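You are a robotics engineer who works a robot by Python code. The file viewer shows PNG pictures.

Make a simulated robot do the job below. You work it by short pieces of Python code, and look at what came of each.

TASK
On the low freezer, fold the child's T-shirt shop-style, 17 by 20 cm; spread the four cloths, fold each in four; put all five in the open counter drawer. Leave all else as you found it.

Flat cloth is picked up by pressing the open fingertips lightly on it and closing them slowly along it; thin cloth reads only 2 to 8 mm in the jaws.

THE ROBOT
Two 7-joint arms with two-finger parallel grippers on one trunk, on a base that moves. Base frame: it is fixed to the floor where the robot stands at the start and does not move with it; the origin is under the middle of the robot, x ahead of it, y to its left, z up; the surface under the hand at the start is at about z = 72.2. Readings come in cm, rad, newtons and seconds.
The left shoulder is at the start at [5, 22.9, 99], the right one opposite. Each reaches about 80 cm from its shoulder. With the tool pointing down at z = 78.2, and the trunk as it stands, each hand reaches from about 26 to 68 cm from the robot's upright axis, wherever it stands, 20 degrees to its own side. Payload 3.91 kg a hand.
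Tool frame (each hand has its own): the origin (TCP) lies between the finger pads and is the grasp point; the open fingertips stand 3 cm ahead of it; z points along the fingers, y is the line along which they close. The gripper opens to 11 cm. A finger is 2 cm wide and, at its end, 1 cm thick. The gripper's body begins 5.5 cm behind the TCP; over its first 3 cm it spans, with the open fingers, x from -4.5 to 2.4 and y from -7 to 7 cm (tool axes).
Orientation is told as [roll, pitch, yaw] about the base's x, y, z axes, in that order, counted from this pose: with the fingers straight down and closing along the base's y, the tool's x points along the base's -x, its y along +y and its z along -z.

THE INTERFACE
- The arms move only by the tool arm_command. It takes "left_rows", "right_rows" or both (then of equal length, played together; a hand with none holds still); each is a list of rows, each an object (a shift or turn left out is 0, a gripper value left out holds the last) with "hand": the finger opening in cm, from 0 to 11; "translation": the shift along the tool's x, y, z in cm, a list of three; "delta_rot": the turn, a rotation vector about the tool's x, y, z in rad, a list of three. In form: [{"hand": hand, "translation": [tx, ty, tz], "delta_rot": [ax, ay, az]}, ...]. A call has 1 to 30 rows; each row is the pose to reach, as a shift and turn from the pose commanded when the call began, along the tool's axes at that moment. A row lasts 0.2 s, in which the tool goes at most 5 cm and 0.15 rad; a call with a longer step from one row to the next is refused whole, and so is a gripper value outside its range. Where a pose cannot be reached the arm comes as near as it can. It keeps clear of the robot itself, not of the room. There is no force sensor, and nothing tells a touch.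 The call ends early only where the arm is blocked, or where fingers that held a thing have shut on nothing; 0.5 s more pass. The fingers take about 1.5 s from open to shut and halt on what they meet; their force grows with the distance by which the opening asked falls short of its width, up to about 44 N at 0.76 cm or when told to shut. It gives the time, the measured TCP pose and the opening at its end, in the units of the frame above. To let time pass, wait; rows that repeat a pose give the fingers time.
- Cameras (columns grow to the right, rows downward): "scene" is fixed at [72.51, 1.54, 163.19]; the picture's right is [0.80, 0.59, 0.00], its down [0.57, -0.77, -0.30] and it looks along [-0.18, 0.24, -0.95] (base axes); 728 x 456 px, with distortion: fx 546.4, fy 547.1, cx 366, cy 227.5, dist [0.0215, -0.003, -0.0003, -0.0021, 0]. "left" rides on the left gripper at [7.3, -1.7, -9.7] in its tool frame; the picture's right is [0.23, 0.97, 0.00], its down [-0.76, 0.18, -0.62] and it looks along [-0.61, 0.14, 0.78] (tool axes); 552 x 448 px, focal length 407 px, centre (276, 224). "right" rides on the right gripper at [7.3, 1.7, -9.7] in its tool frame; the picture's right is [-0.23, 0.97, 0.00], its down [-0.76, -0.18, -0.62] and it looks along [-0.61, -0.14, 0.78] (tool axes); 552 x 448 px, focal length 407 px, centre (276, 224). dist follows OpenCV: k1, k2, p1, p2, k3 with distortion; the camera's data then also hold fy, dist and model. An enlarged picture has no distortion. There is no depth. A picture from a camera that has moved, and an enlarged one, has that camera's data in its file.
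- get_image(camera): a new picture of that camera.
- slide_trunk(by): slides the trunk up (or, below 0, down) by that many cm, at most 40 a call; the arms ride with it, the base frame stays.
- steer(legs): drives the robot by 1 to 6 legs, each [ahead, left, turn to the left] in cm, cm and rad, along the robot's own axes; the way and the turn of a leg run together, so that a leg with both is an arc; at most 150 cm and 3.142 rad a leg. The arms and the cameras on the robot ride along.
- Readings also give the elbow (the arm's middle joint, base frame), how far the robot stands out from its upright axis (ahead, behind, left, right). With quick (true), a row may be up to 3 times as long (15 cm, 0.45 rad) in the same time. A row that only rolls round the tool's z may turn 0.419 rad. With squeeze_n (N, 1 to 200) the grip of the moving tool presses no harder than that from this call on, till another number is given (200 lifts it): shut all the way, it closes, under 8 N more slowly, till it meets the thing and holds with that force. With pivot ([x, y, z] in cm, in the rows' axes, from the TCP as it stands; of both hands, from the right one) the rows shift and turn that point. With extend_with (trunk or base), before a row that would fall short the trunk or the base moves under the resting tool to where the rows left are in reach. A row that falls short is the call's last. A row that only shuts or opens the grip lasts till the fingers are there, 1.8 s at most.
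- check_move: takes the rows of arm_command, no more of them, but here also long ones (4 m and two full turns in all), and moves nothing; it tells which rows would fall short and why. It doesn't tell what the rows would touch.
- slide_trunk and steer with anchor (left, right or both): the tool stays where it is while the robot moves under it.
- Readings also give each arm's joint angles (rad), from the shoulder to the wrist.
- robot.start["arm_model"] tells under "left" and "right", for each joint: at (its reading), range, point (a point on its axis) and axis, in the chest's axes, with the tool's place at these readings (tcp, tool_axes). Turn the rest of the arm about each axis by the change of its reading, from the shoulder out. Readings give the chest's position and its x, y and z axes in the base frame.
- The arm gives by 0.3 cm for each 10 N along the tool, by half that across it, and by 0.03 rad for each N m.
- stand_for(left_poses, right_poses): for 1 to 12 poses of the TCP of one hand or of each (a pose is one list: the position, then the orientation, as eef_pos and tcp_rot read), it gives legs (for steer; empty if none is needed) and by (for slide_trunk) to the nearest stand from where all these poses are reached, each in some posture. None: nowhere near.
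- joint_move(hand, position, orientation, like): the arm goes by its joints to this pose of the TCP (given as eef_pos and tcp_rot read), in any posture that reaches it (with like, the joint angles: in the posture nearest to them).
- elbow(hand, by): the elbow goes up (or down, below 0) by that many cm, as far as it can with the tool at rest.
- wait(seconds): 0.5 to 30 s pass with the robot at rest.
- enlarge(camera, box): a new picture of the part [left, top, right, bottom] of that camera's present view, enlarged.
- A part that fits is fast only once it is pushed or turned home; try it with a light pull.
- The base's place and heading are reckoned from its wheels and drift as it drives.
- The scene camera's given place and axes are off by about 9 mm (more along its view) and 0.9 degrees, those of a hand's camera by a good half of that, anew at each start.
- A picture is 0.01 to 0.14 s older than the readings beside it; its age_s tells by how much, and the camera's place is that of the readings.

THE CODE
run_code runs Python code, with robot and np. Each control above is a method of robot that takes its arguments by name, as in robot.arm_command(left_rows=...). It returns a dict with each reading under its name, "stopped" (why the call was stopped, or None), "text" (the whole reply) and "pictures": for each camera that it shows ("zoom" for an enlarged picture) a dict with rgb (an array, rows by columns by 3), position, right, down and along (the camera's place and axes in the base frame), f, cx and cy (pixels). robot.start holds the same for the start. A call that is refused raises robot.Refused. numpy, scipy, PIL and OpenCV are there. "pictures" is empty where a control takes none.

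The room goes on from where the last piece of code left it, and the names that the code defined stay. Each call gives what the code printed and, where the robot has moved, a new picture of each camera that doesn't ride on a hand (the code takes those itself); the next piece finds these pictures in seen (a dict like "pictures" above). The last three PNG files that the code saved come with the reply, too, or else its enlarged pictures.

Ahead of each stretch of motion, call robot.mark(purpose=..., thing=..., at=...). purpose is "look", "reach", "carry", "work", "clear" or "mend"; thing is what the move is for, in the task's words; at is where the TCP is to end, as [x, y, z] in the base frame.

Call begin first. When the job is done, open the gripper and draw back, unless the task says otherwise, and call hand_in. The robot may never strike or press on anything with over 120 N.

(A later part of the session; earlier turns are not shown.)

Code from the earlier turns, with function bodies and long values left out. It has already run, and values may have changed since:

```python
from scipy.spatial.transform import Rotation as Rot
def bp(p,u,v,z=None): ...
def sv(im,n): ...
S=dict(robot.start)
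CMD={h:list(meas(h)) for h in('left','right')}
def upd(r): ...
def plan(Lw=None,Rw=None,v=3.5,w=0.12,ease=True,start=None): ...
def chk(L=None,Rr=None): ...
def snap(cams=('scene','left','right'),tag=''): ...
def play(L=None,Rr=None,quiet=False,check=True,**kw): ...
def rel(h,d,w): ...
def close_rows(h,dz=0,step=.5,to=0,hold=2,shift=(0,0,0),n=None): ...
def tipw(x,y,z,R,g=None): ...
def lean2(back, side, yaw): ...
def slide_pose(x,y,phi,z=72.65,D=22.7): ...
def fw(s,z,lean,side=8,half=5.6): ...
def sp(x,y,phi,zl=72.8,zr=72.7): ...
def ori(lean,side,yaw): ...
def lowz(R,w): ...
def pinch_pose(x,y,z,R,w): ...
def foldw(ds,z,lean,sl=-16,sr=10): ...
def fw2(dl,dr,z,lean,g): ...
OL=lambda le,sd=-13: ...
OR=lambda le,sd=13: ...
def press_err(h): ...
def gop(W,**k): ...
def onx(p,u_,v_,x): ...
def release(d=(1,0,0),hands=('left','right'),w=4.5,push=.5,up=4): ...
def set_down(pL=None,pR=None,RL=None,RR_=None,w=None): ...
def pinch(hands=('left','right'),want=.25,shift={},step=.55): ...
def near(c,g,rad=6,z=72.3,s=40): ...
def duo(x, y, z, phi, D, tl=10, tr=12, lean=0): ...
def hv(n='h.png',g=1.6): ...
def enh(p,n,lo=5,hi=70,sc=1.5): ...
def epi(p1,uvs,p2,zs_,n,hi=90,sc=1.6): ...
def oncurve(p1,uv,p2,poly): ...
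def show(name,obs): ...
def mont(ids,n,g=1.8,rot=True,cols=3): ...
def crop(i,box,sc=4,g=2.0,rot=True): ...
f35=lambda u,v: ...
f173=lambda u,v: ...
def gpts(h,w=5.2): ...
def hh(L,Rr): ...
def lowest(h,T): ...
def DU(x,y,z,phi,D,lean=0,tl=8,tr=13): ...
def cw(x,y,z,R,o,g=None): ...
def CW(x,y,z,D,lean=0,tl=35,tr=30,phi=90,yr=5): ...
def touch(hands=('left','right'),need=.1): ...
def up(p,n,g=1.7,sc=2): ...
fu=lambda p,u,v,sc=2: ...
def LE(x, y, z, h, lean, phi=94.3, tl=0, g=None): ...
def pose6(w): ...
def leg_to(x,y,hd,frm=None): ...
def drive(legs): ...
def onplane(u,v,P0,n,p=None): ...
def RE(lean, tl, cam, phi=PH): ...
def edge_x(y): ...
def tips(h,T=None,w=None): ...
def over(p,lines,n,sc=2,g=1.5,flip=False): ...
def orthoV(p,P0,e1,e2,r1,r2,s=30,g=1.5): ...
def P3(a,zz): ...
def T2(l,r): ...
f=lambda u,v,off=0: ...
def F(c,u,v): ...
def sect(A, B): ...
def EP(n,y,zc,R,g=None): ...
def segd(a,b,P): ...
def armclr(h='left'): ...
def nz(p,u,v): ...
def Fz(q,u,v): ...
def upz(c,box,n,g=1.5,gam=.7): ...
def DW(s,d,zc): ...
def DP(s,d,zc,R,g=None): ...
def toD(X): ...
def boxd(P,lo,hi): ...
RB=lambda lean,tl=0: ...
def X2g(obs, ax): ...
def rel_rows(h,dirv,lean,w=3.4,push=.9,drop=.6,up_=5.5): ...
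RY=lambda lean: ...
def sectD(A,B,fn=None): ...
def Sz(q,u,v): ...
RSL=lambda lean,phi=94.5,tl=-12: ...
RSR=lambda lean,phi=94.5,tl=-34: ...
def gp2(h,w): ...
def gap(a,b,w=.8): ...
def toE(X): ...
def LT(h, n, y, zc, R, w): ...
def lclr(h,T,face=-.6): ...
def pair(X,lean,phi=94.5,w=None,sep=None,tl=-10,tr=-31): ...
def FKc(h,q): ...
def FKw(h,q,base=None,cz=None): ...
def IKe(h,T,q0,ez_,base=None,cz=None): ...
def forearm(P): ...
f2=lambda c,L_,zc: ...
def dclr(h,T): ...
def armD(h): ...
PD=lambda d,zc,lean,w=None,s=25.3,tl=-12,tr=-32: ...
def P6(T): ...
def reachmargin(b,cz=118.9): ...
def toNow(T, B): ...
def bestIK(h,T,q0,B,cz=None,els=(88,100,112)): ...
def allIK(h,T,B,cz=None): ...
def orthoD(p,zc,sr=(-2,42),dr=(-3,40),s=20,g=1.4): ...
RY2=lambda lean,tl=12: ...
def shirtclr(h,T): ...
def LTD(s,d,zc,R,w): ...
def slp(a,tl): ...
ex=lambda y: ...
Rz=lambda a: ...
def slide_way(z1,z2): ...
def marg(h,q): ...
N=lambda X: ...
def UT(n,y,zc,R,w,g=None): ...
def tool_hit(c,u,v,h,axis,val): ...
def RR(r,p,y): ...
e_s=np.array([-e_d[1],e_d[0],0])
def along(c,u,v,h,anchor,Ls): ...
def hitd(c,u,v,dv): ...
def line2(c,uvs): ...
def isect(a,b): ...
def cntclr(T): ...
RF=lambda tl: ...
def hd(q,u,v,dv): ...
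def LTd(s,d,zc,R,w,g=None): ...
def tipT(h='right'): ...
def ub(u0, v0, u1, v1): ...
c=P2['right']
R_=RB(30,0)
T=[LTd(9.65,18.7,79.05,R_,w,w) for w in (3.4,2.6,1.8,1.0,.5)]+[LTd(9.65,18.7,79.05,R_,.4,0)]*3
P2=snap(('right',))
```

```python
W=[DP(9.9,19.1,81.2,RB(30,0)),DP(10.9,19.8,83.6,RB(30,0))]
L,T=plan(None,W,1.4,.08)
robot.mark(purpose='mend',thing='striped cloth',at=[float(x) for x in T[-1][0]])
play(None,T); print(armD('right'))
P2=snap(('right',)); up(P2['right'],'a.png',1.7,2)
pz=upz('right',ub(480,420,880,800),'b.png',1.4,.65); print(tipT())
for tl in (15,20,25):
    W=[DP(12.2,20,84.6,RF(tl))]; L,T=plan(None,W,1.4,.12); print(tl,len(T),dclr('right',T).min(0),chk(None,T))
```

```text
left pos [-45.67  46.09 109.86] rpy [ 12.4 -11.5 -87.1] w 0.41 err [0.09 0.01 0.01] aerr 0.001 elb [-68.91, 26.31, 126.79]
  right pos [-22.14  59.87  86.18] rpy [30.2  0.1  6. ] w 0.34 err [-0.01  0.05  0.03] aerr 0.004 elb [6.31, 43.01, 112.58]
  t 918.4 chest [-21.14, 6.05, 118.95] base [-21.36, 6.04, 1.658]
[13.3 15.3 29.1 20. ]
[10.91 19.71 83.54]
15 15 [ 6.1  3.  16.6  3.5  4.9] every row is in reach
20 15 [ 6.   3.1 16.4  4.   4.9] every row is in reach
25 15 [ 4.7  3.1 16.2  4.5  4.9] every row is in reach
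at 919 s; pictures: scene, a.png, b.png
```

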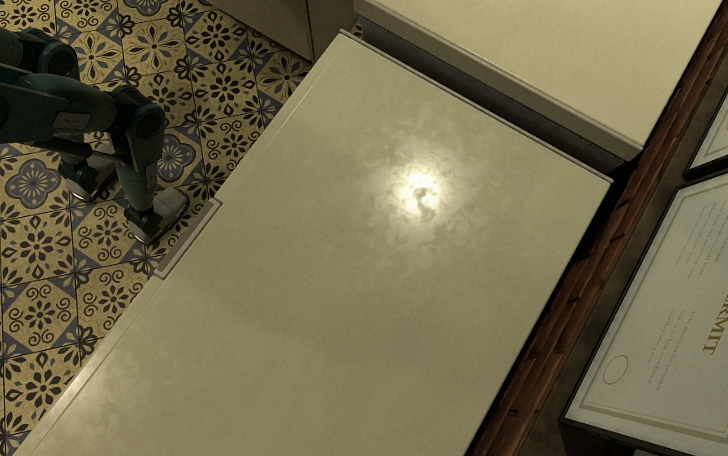

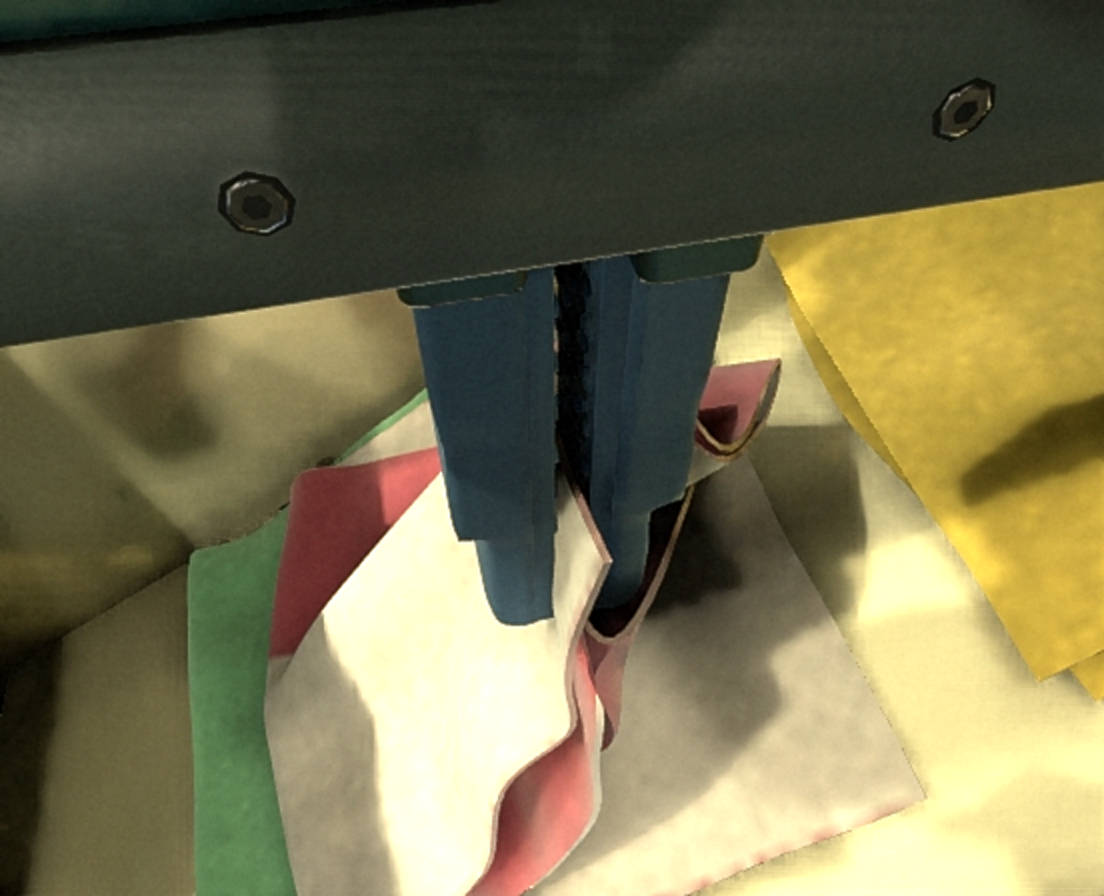

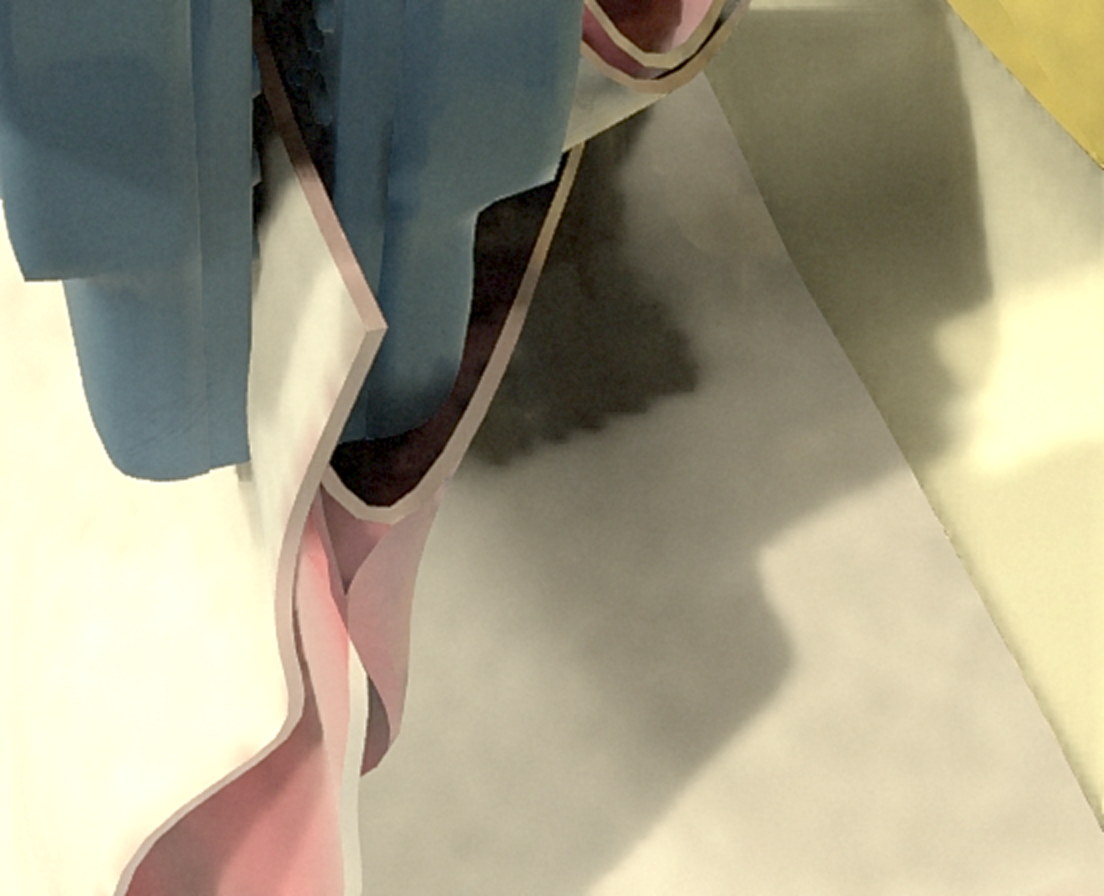

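```python
W=[DP(12.3,20,84.6,RF(20))]; L,T=plan(None,W,1.4,.14); print(dclr('right',T).min(0))
robot.mark(purpose='mend',thing='striped cloth',at=[float(x) for x in T[-1][0]])
play(None,T); print(armD('right'))
P2=snap(('right',)); up(P2['right'],'a.png',1.7,2)
pz=upz('right',ub(380,440,880,880),'b.png',1.4,.65)
sv(orthoD(P2['right'],78.4,(-2,24),(10,36),36),'c.png')
```

```text
[ 6.   3.1 16.3  4.   4.9]
  left pos [-45.67  46.09 109.84] rpy [ 12.4 -11.5 -87.1] w 0.41 err [ 0.09  0.01 -0.01] aerr 0.001 elb [-68.91, 26.31, 126.79]
  right pos [-23.61  60.35  87.41] rpy [  0.3 -19.9  96.1] w 0.34 err [-0.02  0.02  0.04] aerr 0.006 elb [2.51, 44.0, 118.0]
  t 921.7 chest [-21.14, 6.06, 118.95] base [-21.36, 6.04, 1.658]
[17.8 18.9 29.1 17.7]
at 922 s; pictures: scene, a.png, b.png, c.png
```

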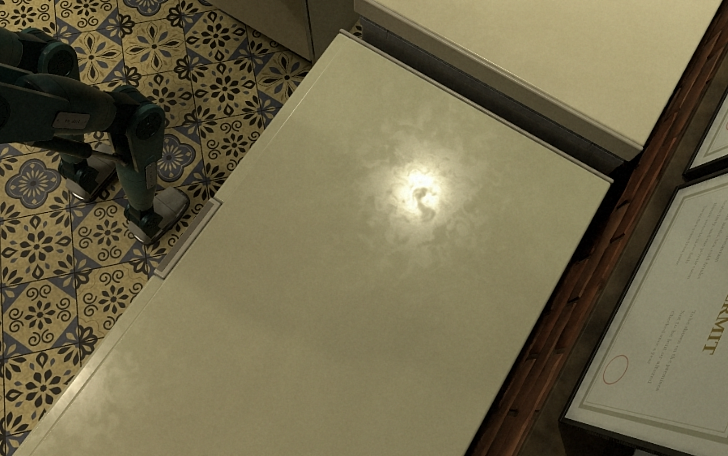

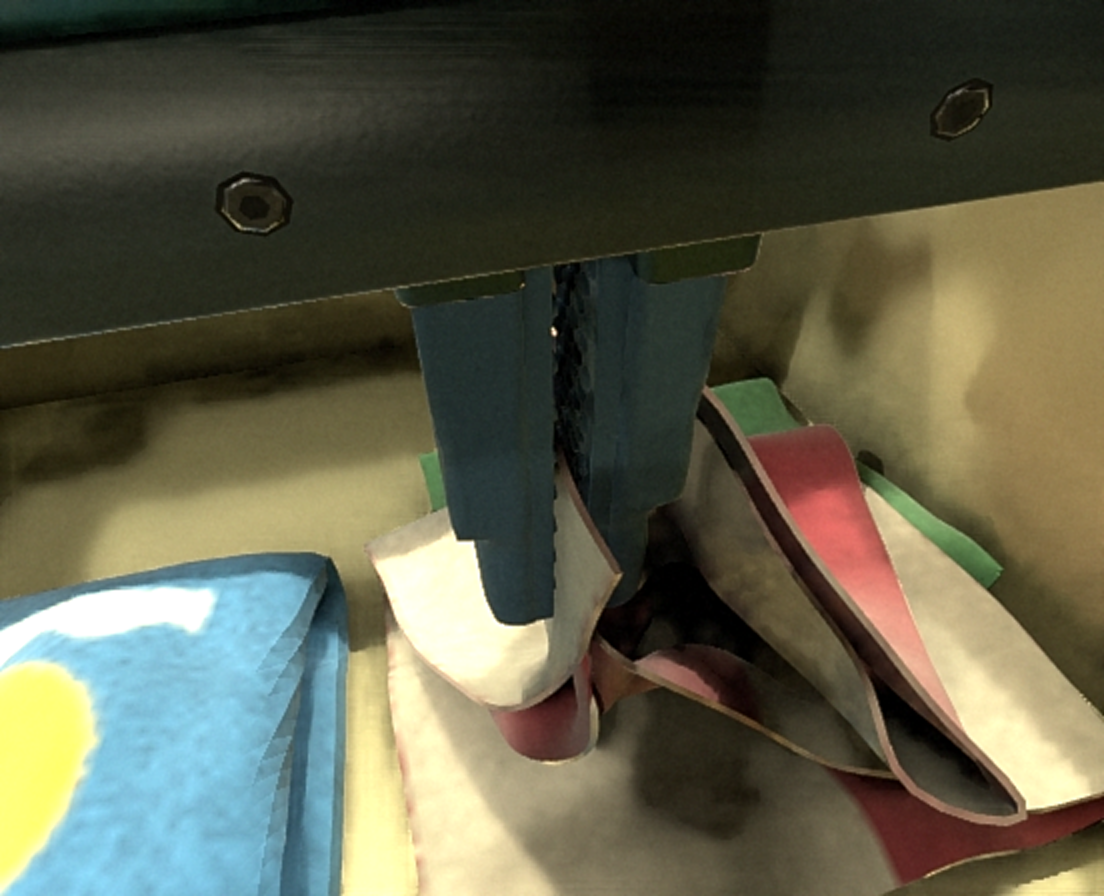

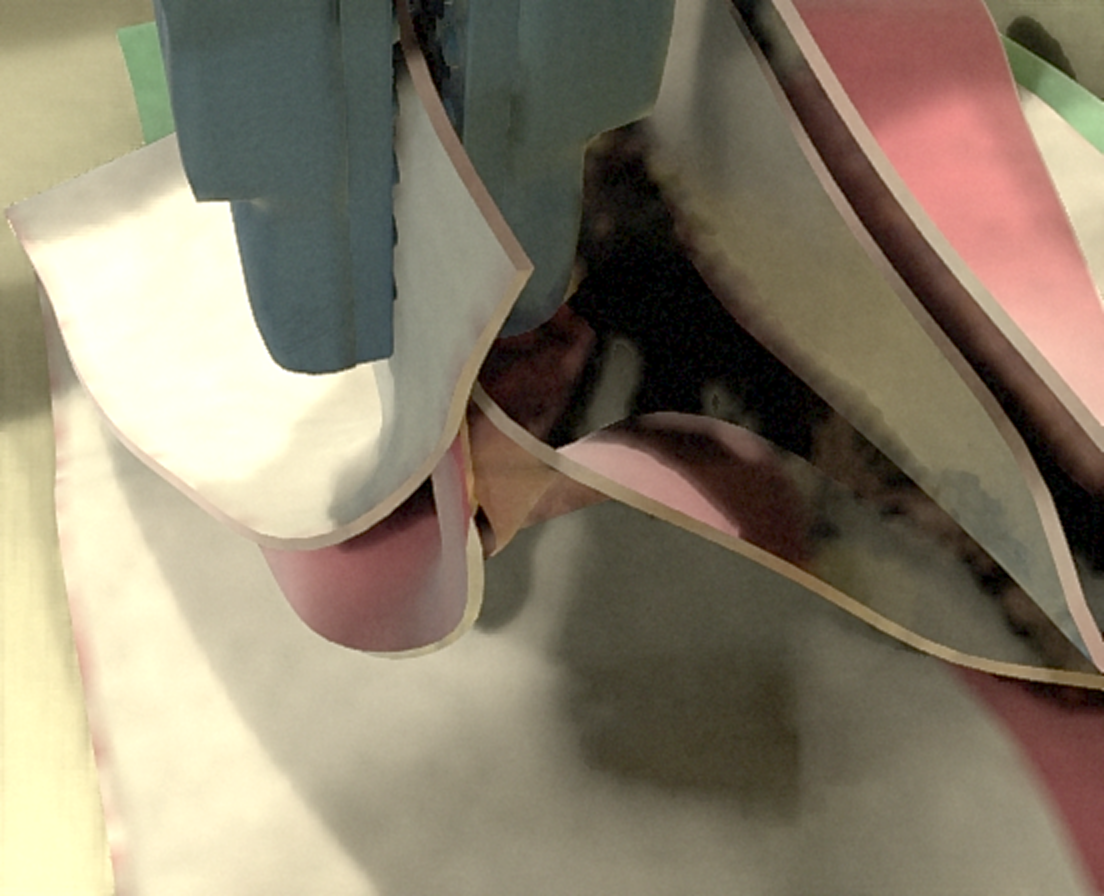

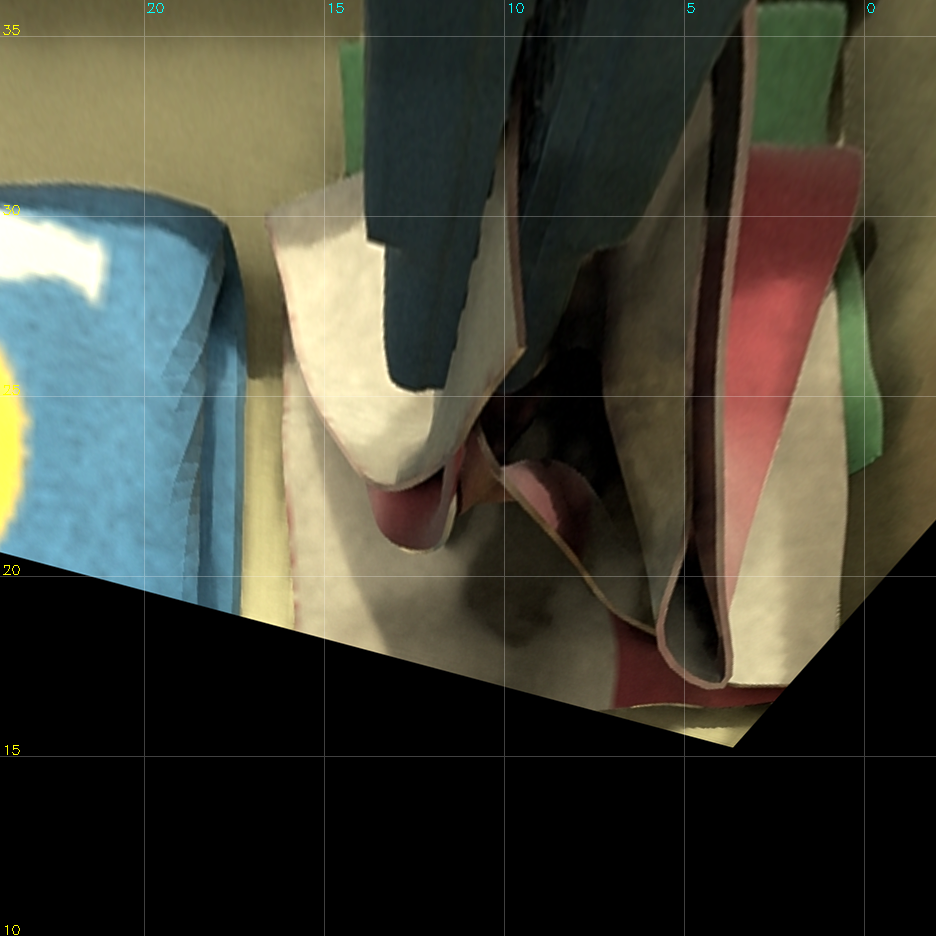

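```python
W=[DP(13.4,19.3,83.4,RF(20)),DP(14.2,18.6,81.6,RF(20))]; L,T=plan(None,W,1.0,.14); print(dclr('right',T).min(0),shirtclr('right',T).min())
robot.mark(purpose='mend',thing='striped cloth',at=[float(x) for x in T[-1][0]])
play(None,T); print(armD('right'))
P2=snap(('right',)); up(P2['right'],'a.png',1.7,2)
pz=upz('right',ub(400,440,900,880),'b.png',1.5,.6)
sv(orthoD(P2['right'],78.4,(-2,24),(10,36),36),'c.png')
```

```text
[ 3.7  5.5 16.   6.5  3.4] 2.0
  left pos [-45.66  46.09 109.85] rpy [ 12.3 -11.5 -87.1] w 0.41 err [0.1  0.01 0.  ] aerr 0.001 elb [-68.91, 26.31, 126.79]
  right pos [-25.29  58.8   84.4 ] rpy [  0.3 -20.   95.9] w 0.34 err [0.05 0.06 0.03] aerr 0.005 elb [0.79, 43.89, 116.2]
  t 923.4 chest [-21.13, 6.06, 118.95] base [-21.36, 6.04, 1.658]
[14.6 17.3 26.  17.7]
at 924 s; pictures: scene, a.png, b.png, c.png
```

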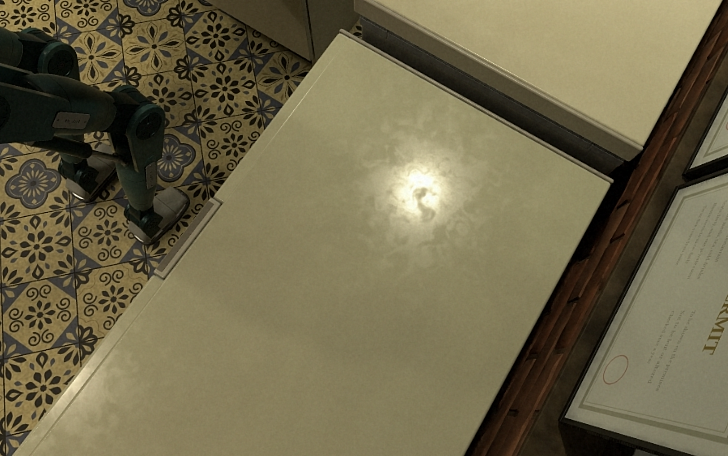

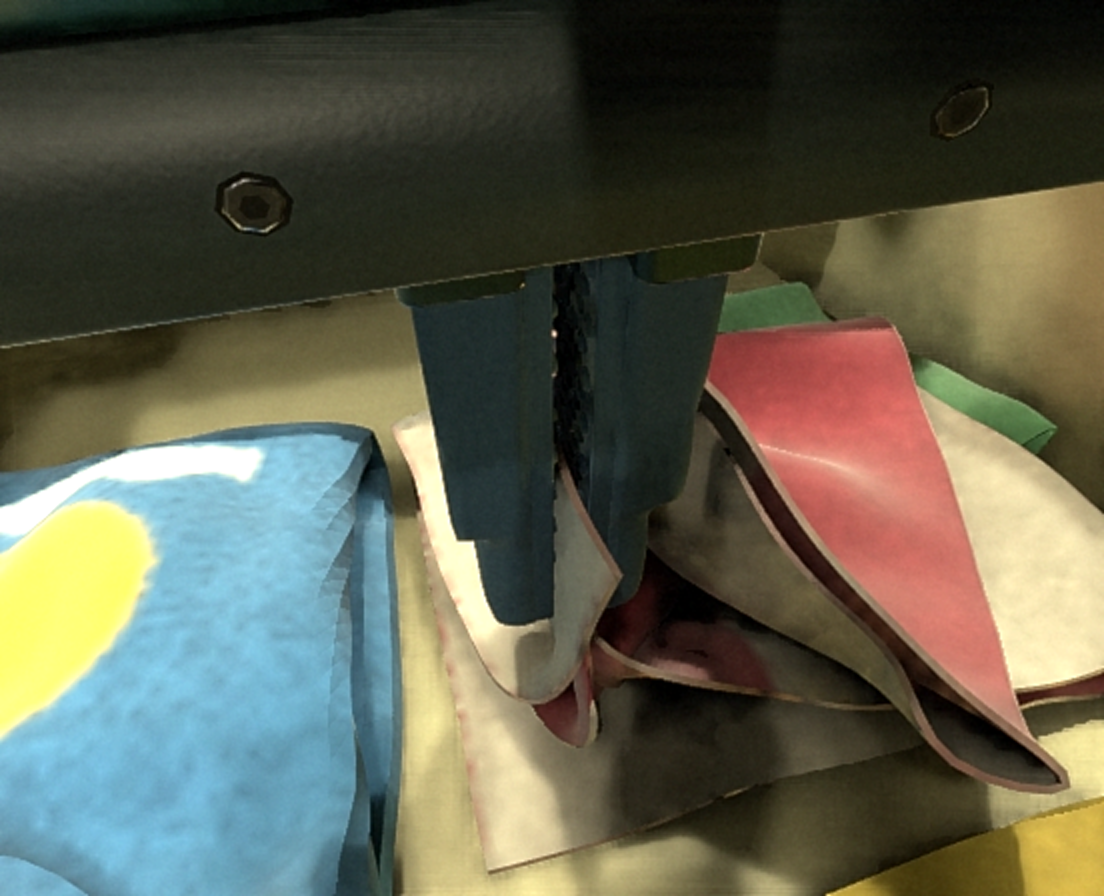

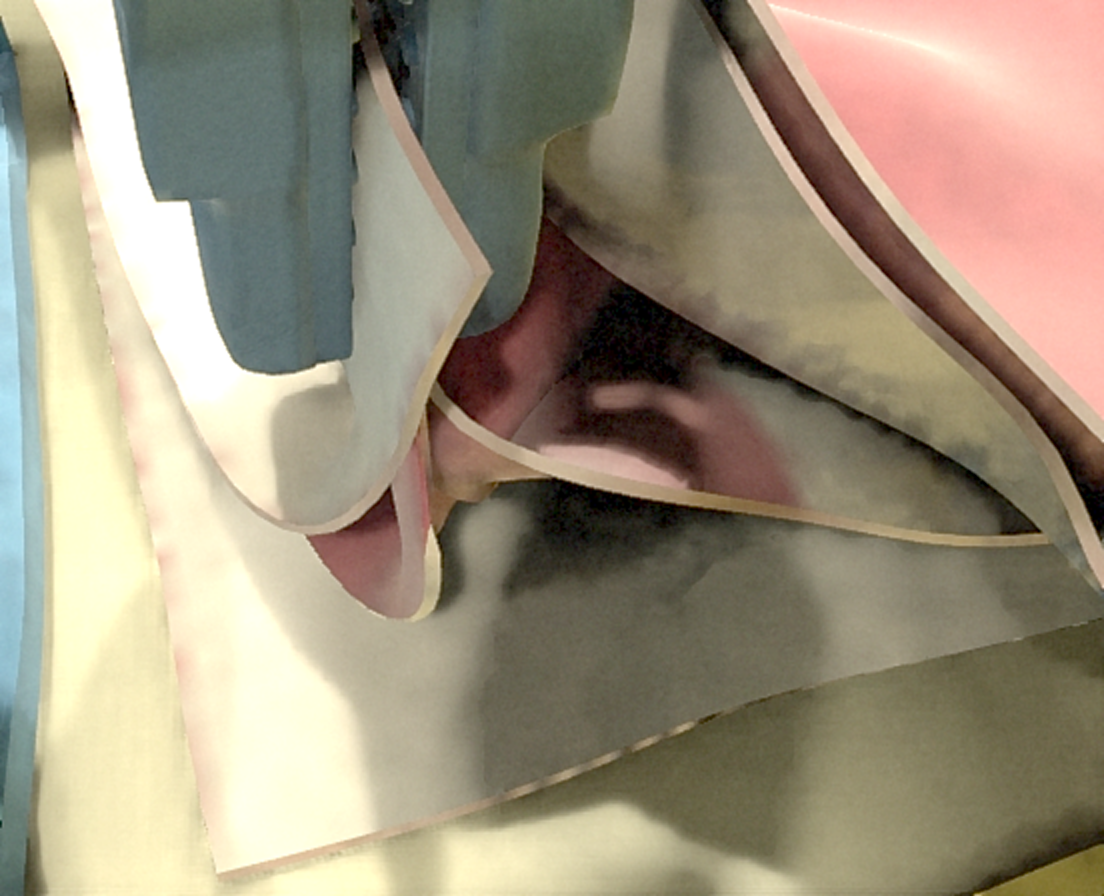

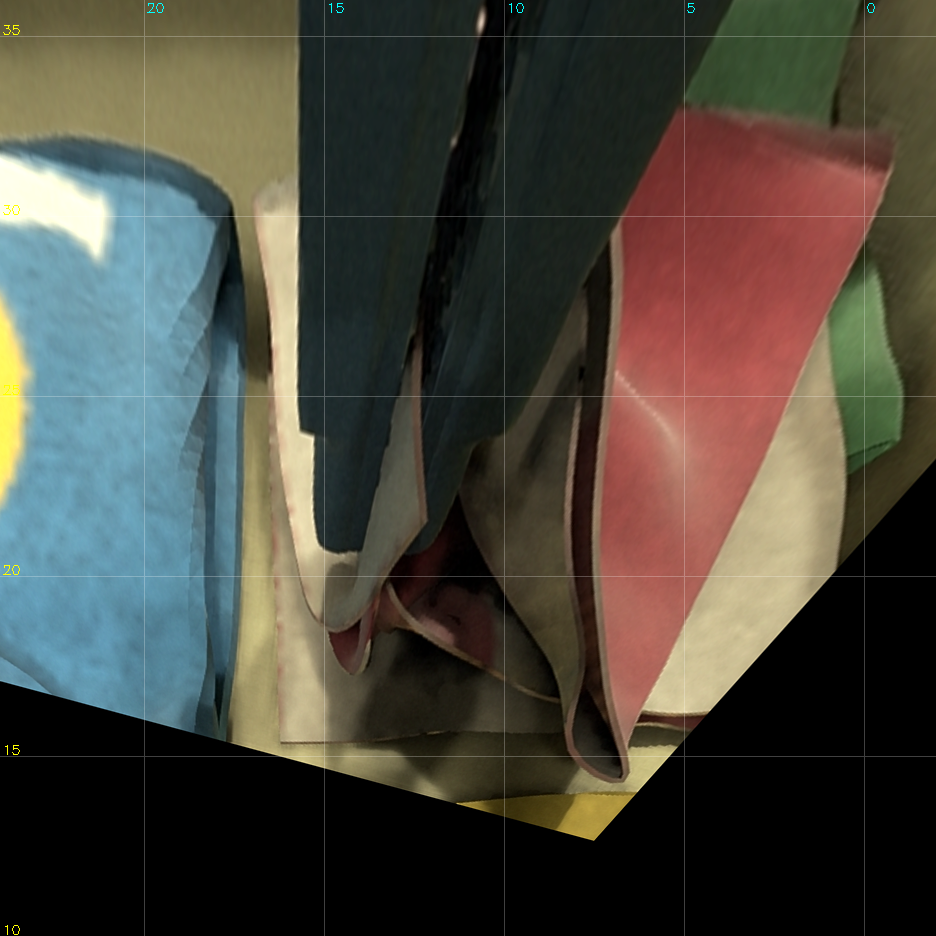

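```python
print([k for k in S.keys()])
print(S.get('right_joints'), [j['range'] for j in robot.start['arm_model']['right']['joints']] if 'joints' in robot.start['arm_model']['right'] else robot.start['arm_model']['right'].keys())
def RZ(a,lean):  # further turn a (deg) from RF; wrist leans toward the flap-side finger
    Q=Rot.from_euler('z',np.radians(a)).as_matrix()
    R0_=RF(0); u=np.array(e_s); ax=np.cross([0,0,1.],u)
    return Q@Rot.from_rotvec(np.radians(lean)*ax).as_matrix()@R0_
for a,ln in((30,20),(45,25),(60,25),(90,25)):
    R_=RZ(a,ln); W=[DP(13.5,19.2,83.5,R_)]; L,T=plan(None,W,1.0,.14); p,R,_=T[-1]
    print(a,ln,np.round(toD(p-19*R[:,2]),1),np.round(toD(p+R@np.array([7.3,1.7,-9.7])),1),dclr('right',T).min(0),chk(None,T)[:200])
```

```text
['stopped', 'text', 'time', 'left_eef_pos', 'left_tcp_rot', 'left_gripper_width', 'left_joint angles', 'left_elbow', 'right_eef_pos', 'right_tcp_rot', 'right_gripper_width', 'right_joint angles', 'right_elbow', 'trunk travel left (down, up)', 'robot x, y, heading', 'stands out', 'chest position', 'chest axes', 'pictures', 'arm_model', "left joints allow a turn about the tool's z of", "right joints allow a turn about the tool's z of", 'stopped in leg 1', 'right hand out of reach, approached as far as the arm can', 'cut short']
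None dict_keys(['at', 'range', 'point', 'axis', 'slides', 'tcp', 'tool_axes'])
30 20 [ 20.   15.4 104.1] [15.   9.9 94.8] [ 3.8  7.  12.3  2.8  3.4] every row is in reach
45 25 [ 20.1  12.6 103.4] [13.2  9.2 94.2] [ 3.7  7.  12.3  3.4  3.4] every row is in reach
60 25 [ 18.1  11.2 103.4] [10.6  9.6 94.2] [ 3.4  6.9 13.7  3.8  3.4] every row is in reach
90 25 [ 13.5   9.9 103.4] [ 6.2 12.3 94.2] [ 2.8  4.3 14.8  4.4  3.4] every row is in reach
at 924 s; pictures: scene
```

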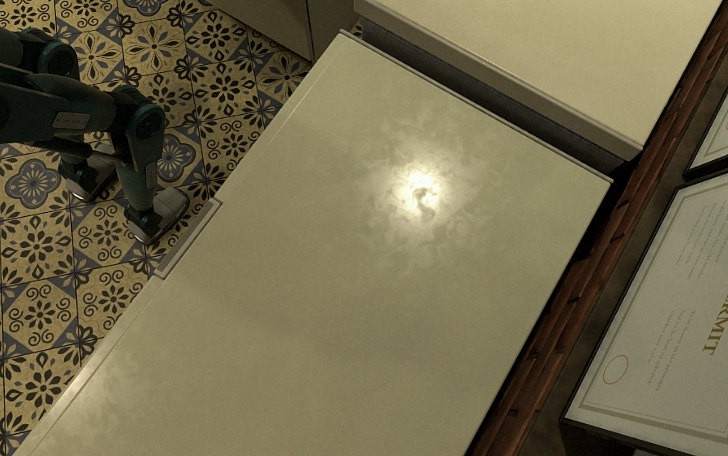

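```python
W=[DP(13.8,18.9,81.6,RZ(18,10)),DP(13.7,18.8,80.7,RZ(35,18))]; L,T=plan(None,W,1.0,.14); print(len(T),dclr('right',T).min(0),shirtclr('right',T).min())
robot.mark(purpose='mend',thing='striped cloth',at=[float(x) for x in T[-1][0]])
play(None,T); print(armD('right'))
P2=snap(('right',)); up(P2['right'],'a.png',1.7,2)
pz=upz('right',ub(400,440,900,880),'b.png',1.5,.6)
sv(orthoD(P2['right'],78.4,(-2,24),(10,36),36),'c.png')
```

```text
7 [ 4.2  7.  12.1  2.7  2.3] 1.9
  left pos [-45.66  46.08 109.85] rpy [ 12.3 -11.5 -87.1] w 0.41 err [0.1 0.  0. ] aerr 0.001 elb [-68.88, 26.41, 126.81]
  right pos [-25.64  59.54  83.55] rpy [-18.    0.  131.2] w 0.34 err [0.01 0.14 0.04] aerr 0.004 elb [-6.29, 42.89, 114.8]
  t 925.4 chest [-21.12, 6.05, 118.95] base [-21.36, 6.04, 1.658]
[16.6 19.5 21.3 13.8]
at 926 s; pictures: scene, a.png, b.png, c.png
```

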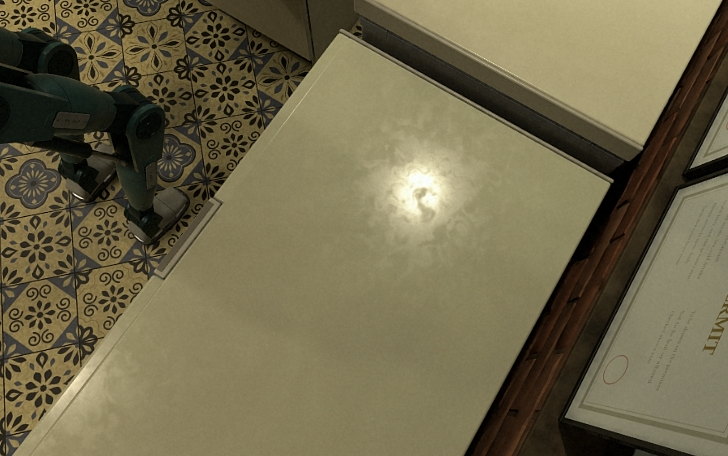

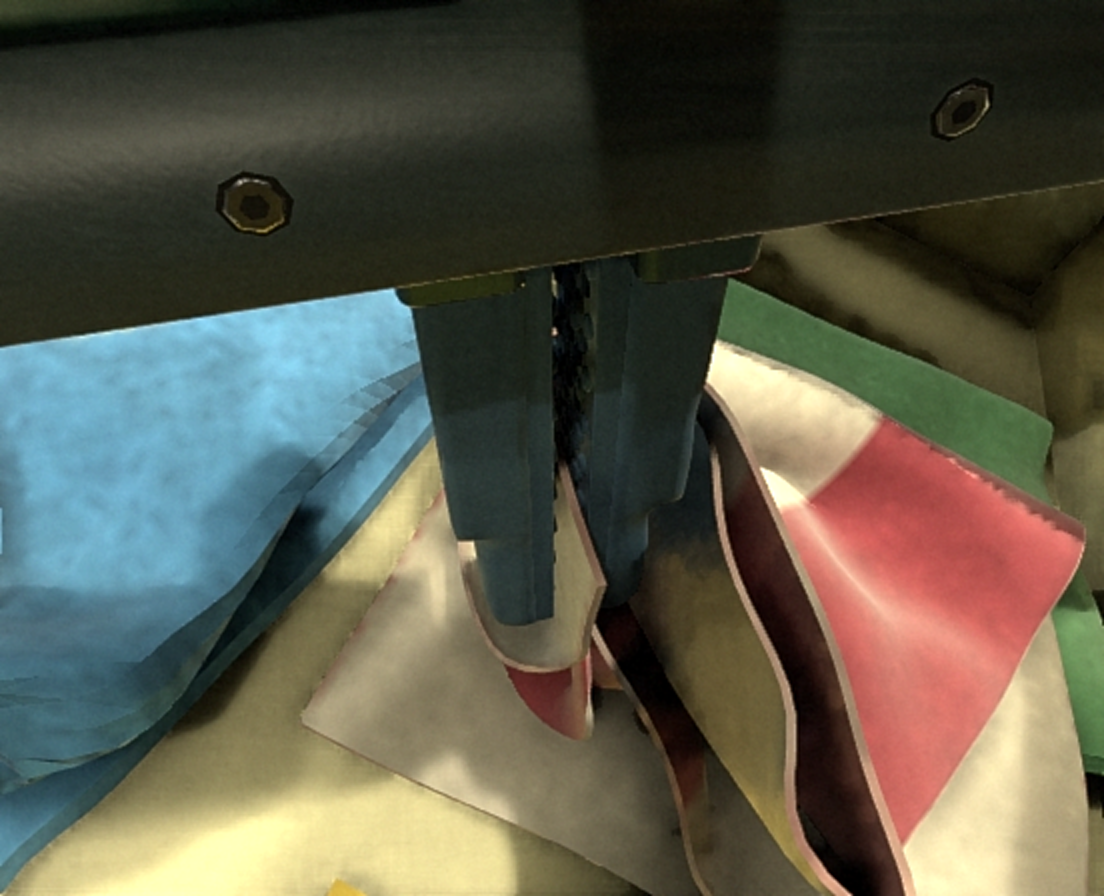

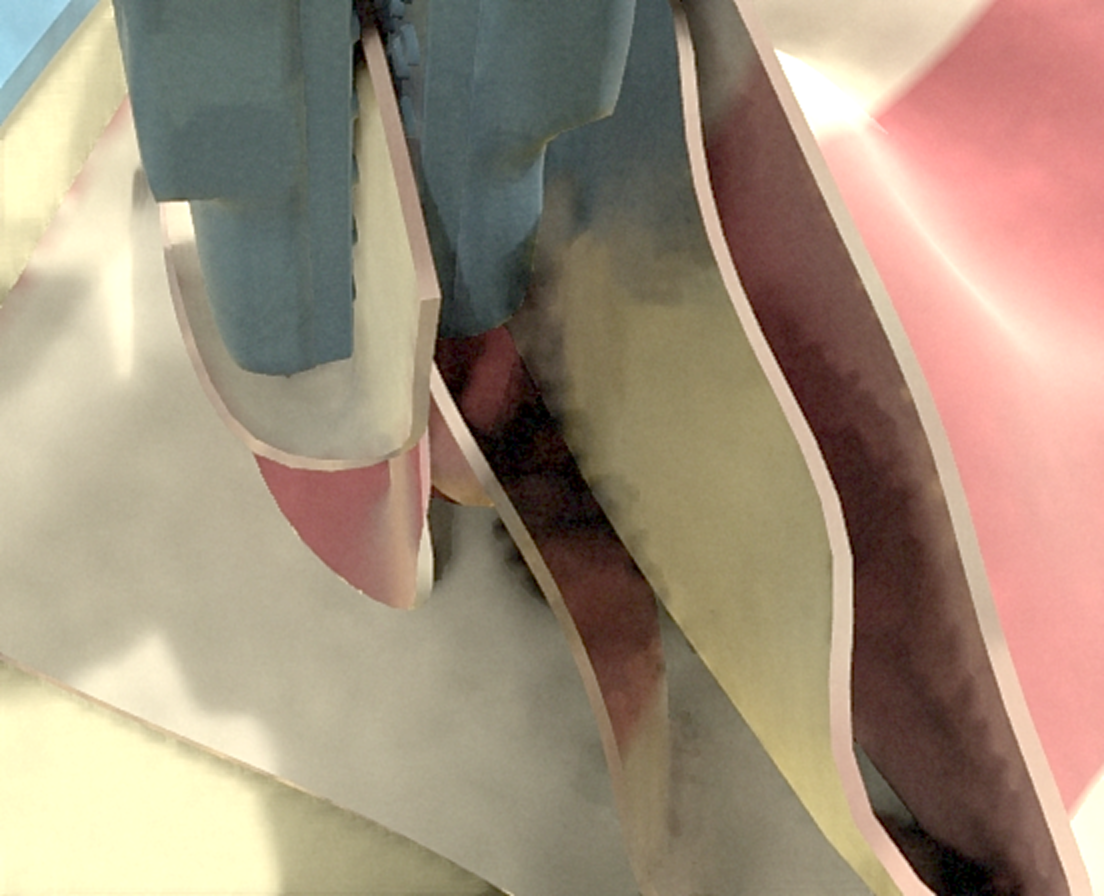

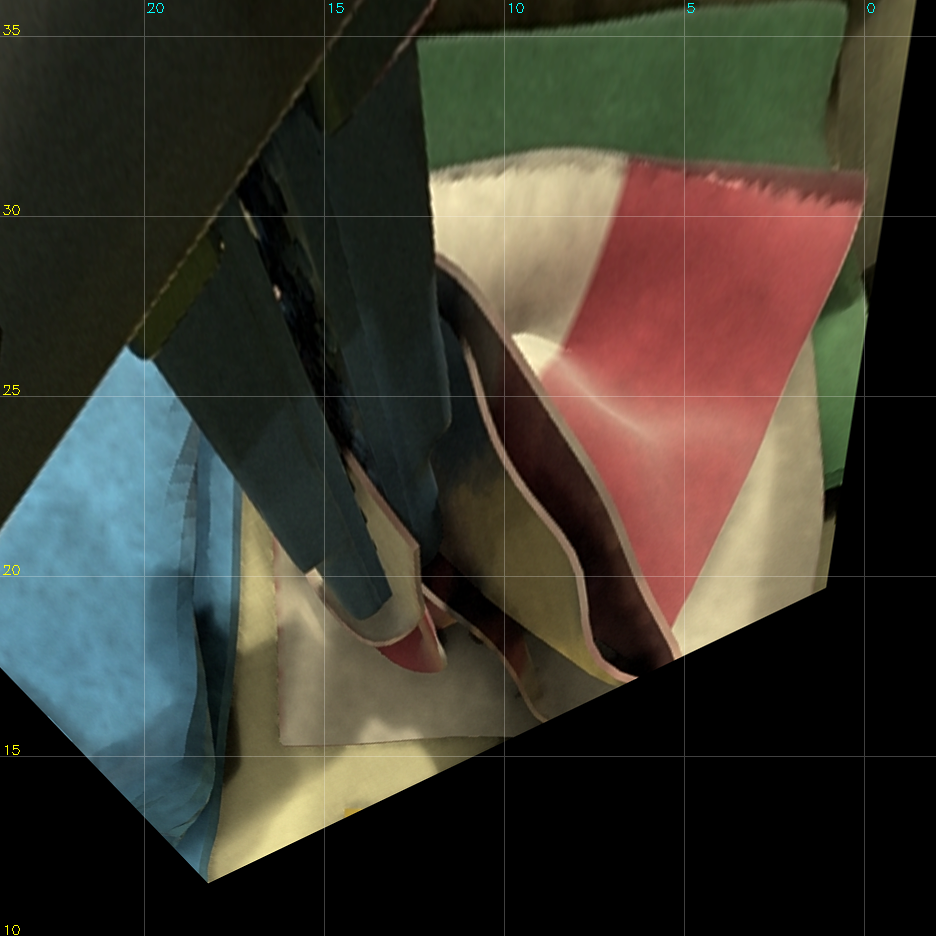

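```python
R_=RZ(35,18); p,Rc=CMD['right']; b=Rc[:,1]*np.sign(Rc[2,1])
T=[(p+b*(w-.34)/2,Rc,w) for w in(1.4,1.5)]+[(p+b*(1.5-.34)/2,Rc,1.5)]
robot.mark(purpose='mend',thing='striped cloth',at=[float(x) for x in T[-1][0]])
play(None,T)
P2=snap(('right',)); up(P2['right'],'a.png',1.7,2)
pz=upz('right',ub(420,420,820,780),'b.png',1.9,.55)
```

```text
left pos [-45.67  46.09 109.85] rpy [ 12.3 -11.5 -87.1] w 0.41 err [0.09 0.01 0.  ] aerr 0.001 elb [-68.9, 26.32, 126.79]
  right pos [-25.26  59.82  83.71] rpy [-18.    0.  131.1] w 1.44 err [-0.02  0.06  0.03] aerr 0.002 elb [-5.99, 43.0, 114.9]
  t 927.1 chest [-21.13, 6.05, 118.95] base [-21.36, 6.04, 1.658]
at 927 s; pictures: scene, a.png, b.png
```

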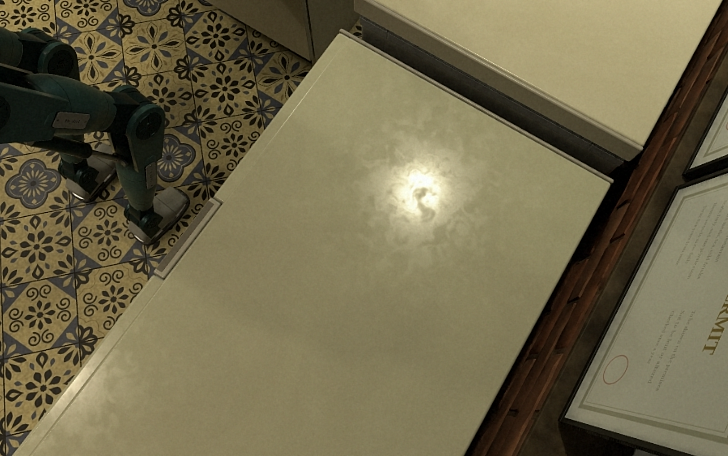

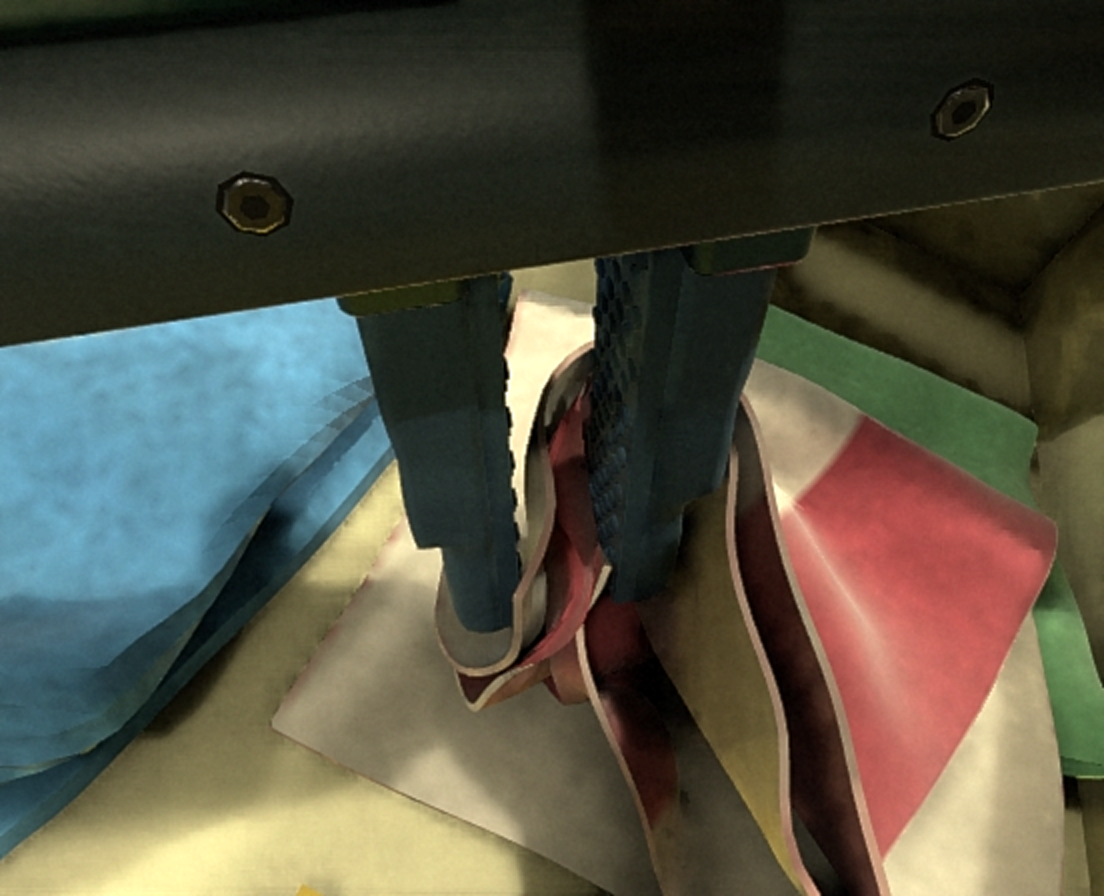

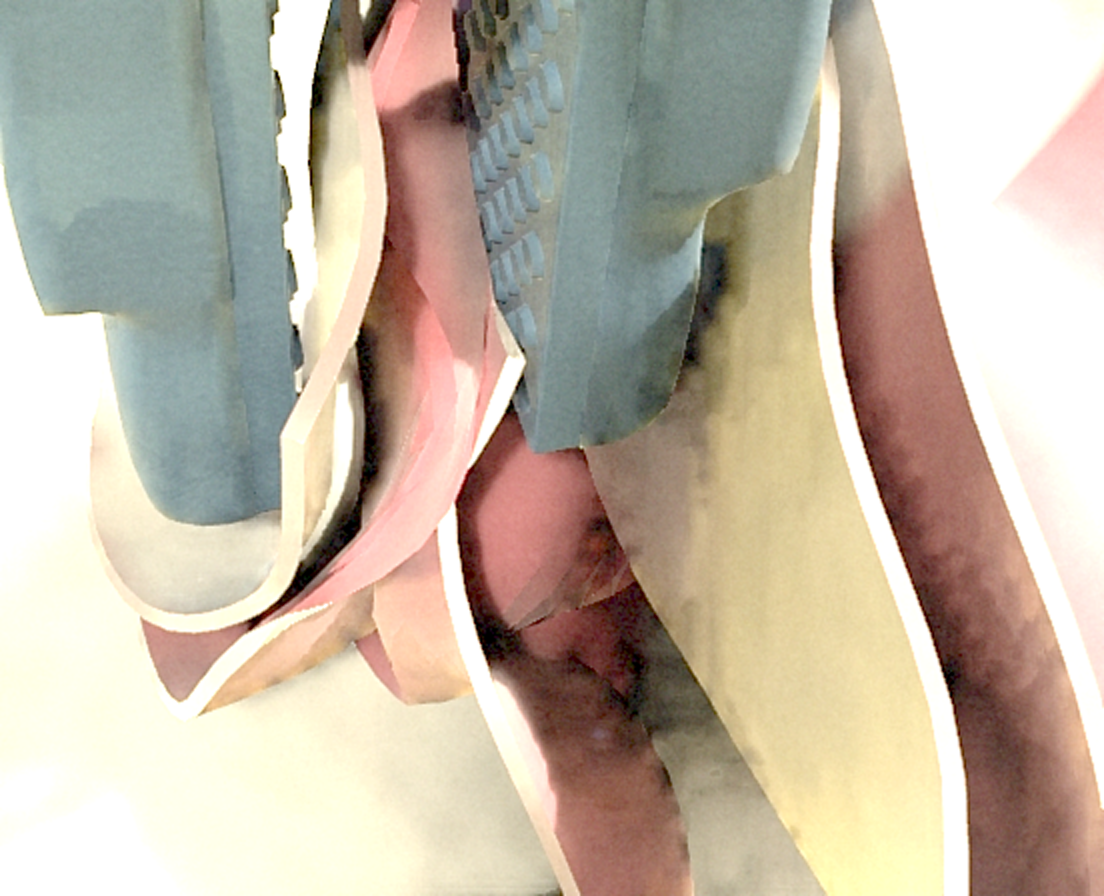

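```python
p,Rc=CMD['right']; b=Rc[:,1]*np.sign(Rc[2,1]); Z_=np.array([0,0,1.])
p1=p-.4*Rc[:,2]
T=[(p1,Rc,1.5),(p1-b*.2,Rc,.7),(p1-b*.3,Rc,0),(p1-b*.3,Rc,0),(p1-b*.3,Rc,0)]
robot.mark(purpose='mend',thing='striped cloth',at=[float(x) for x in DP(13.6,19.8,84.4,RZ(25,10))[0]])
play(None,T); w_=S['right_gripper_width']
if w_>.1:
    W=[DP(13.8,19.1,82.8,RZ(35,18)),DP(13.6,19.8,84.4,RZ(25,10))]; L,T=plan(None,W,1.0,.12); print(dclr('right',T).min(0)); play(None,T)
P2=snap(('right',)); up(P2['right'],'a.png',1.7,2)
pz=upz('right',ub(380,480,860,894),'b.png',1.6,.6)
sv(orthoD(P2['right'],78.4,(-2,24),(10,36),36),'c.png')
```

```text
left pos [-45.67  46.09 109.85] rpy [ 12.4 -11.5 -87.1] w 0.41 err [0.09 0.01 0.  ] aerr 0.001 elb [-68.9, 26.32, 126.79]
  right pos [-25.56  59.61  84.06] rpy [-18.    0.  131.1] w 0.32 err [-0.01  0.12  0.09] aerr 0.002 elb [-6.1, 42.99, 115.11]
  t 928.6 chest [-21.13, 6.05, 118.95] base [-21.36, 6.04, 1.658]
[ 6.   8.3 12.2  1.5  3.1]
  left pos [-45.67  46.1  109.84] rpy [ 12.3 -11.5 -87.1] w 0.41 err [ 0.09  0.02 -0.01] aerr 0.001 elb [-68.9, 26.32, 126.79]
  right pos [-25.37  60.84  87.28] rpy [-10.   -0.1 120.7] w 0.32 err [ 0.04  0.1  -0.03] aerr 0.005 elb [-4.7, 43.39, 116.1]
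  t 930.1 chest [-21.13, 6.06, 118.95] base [-21.36, 6.04, 1.658]
at 930 s; pictures: scene, a.png, b.png, c.png
```

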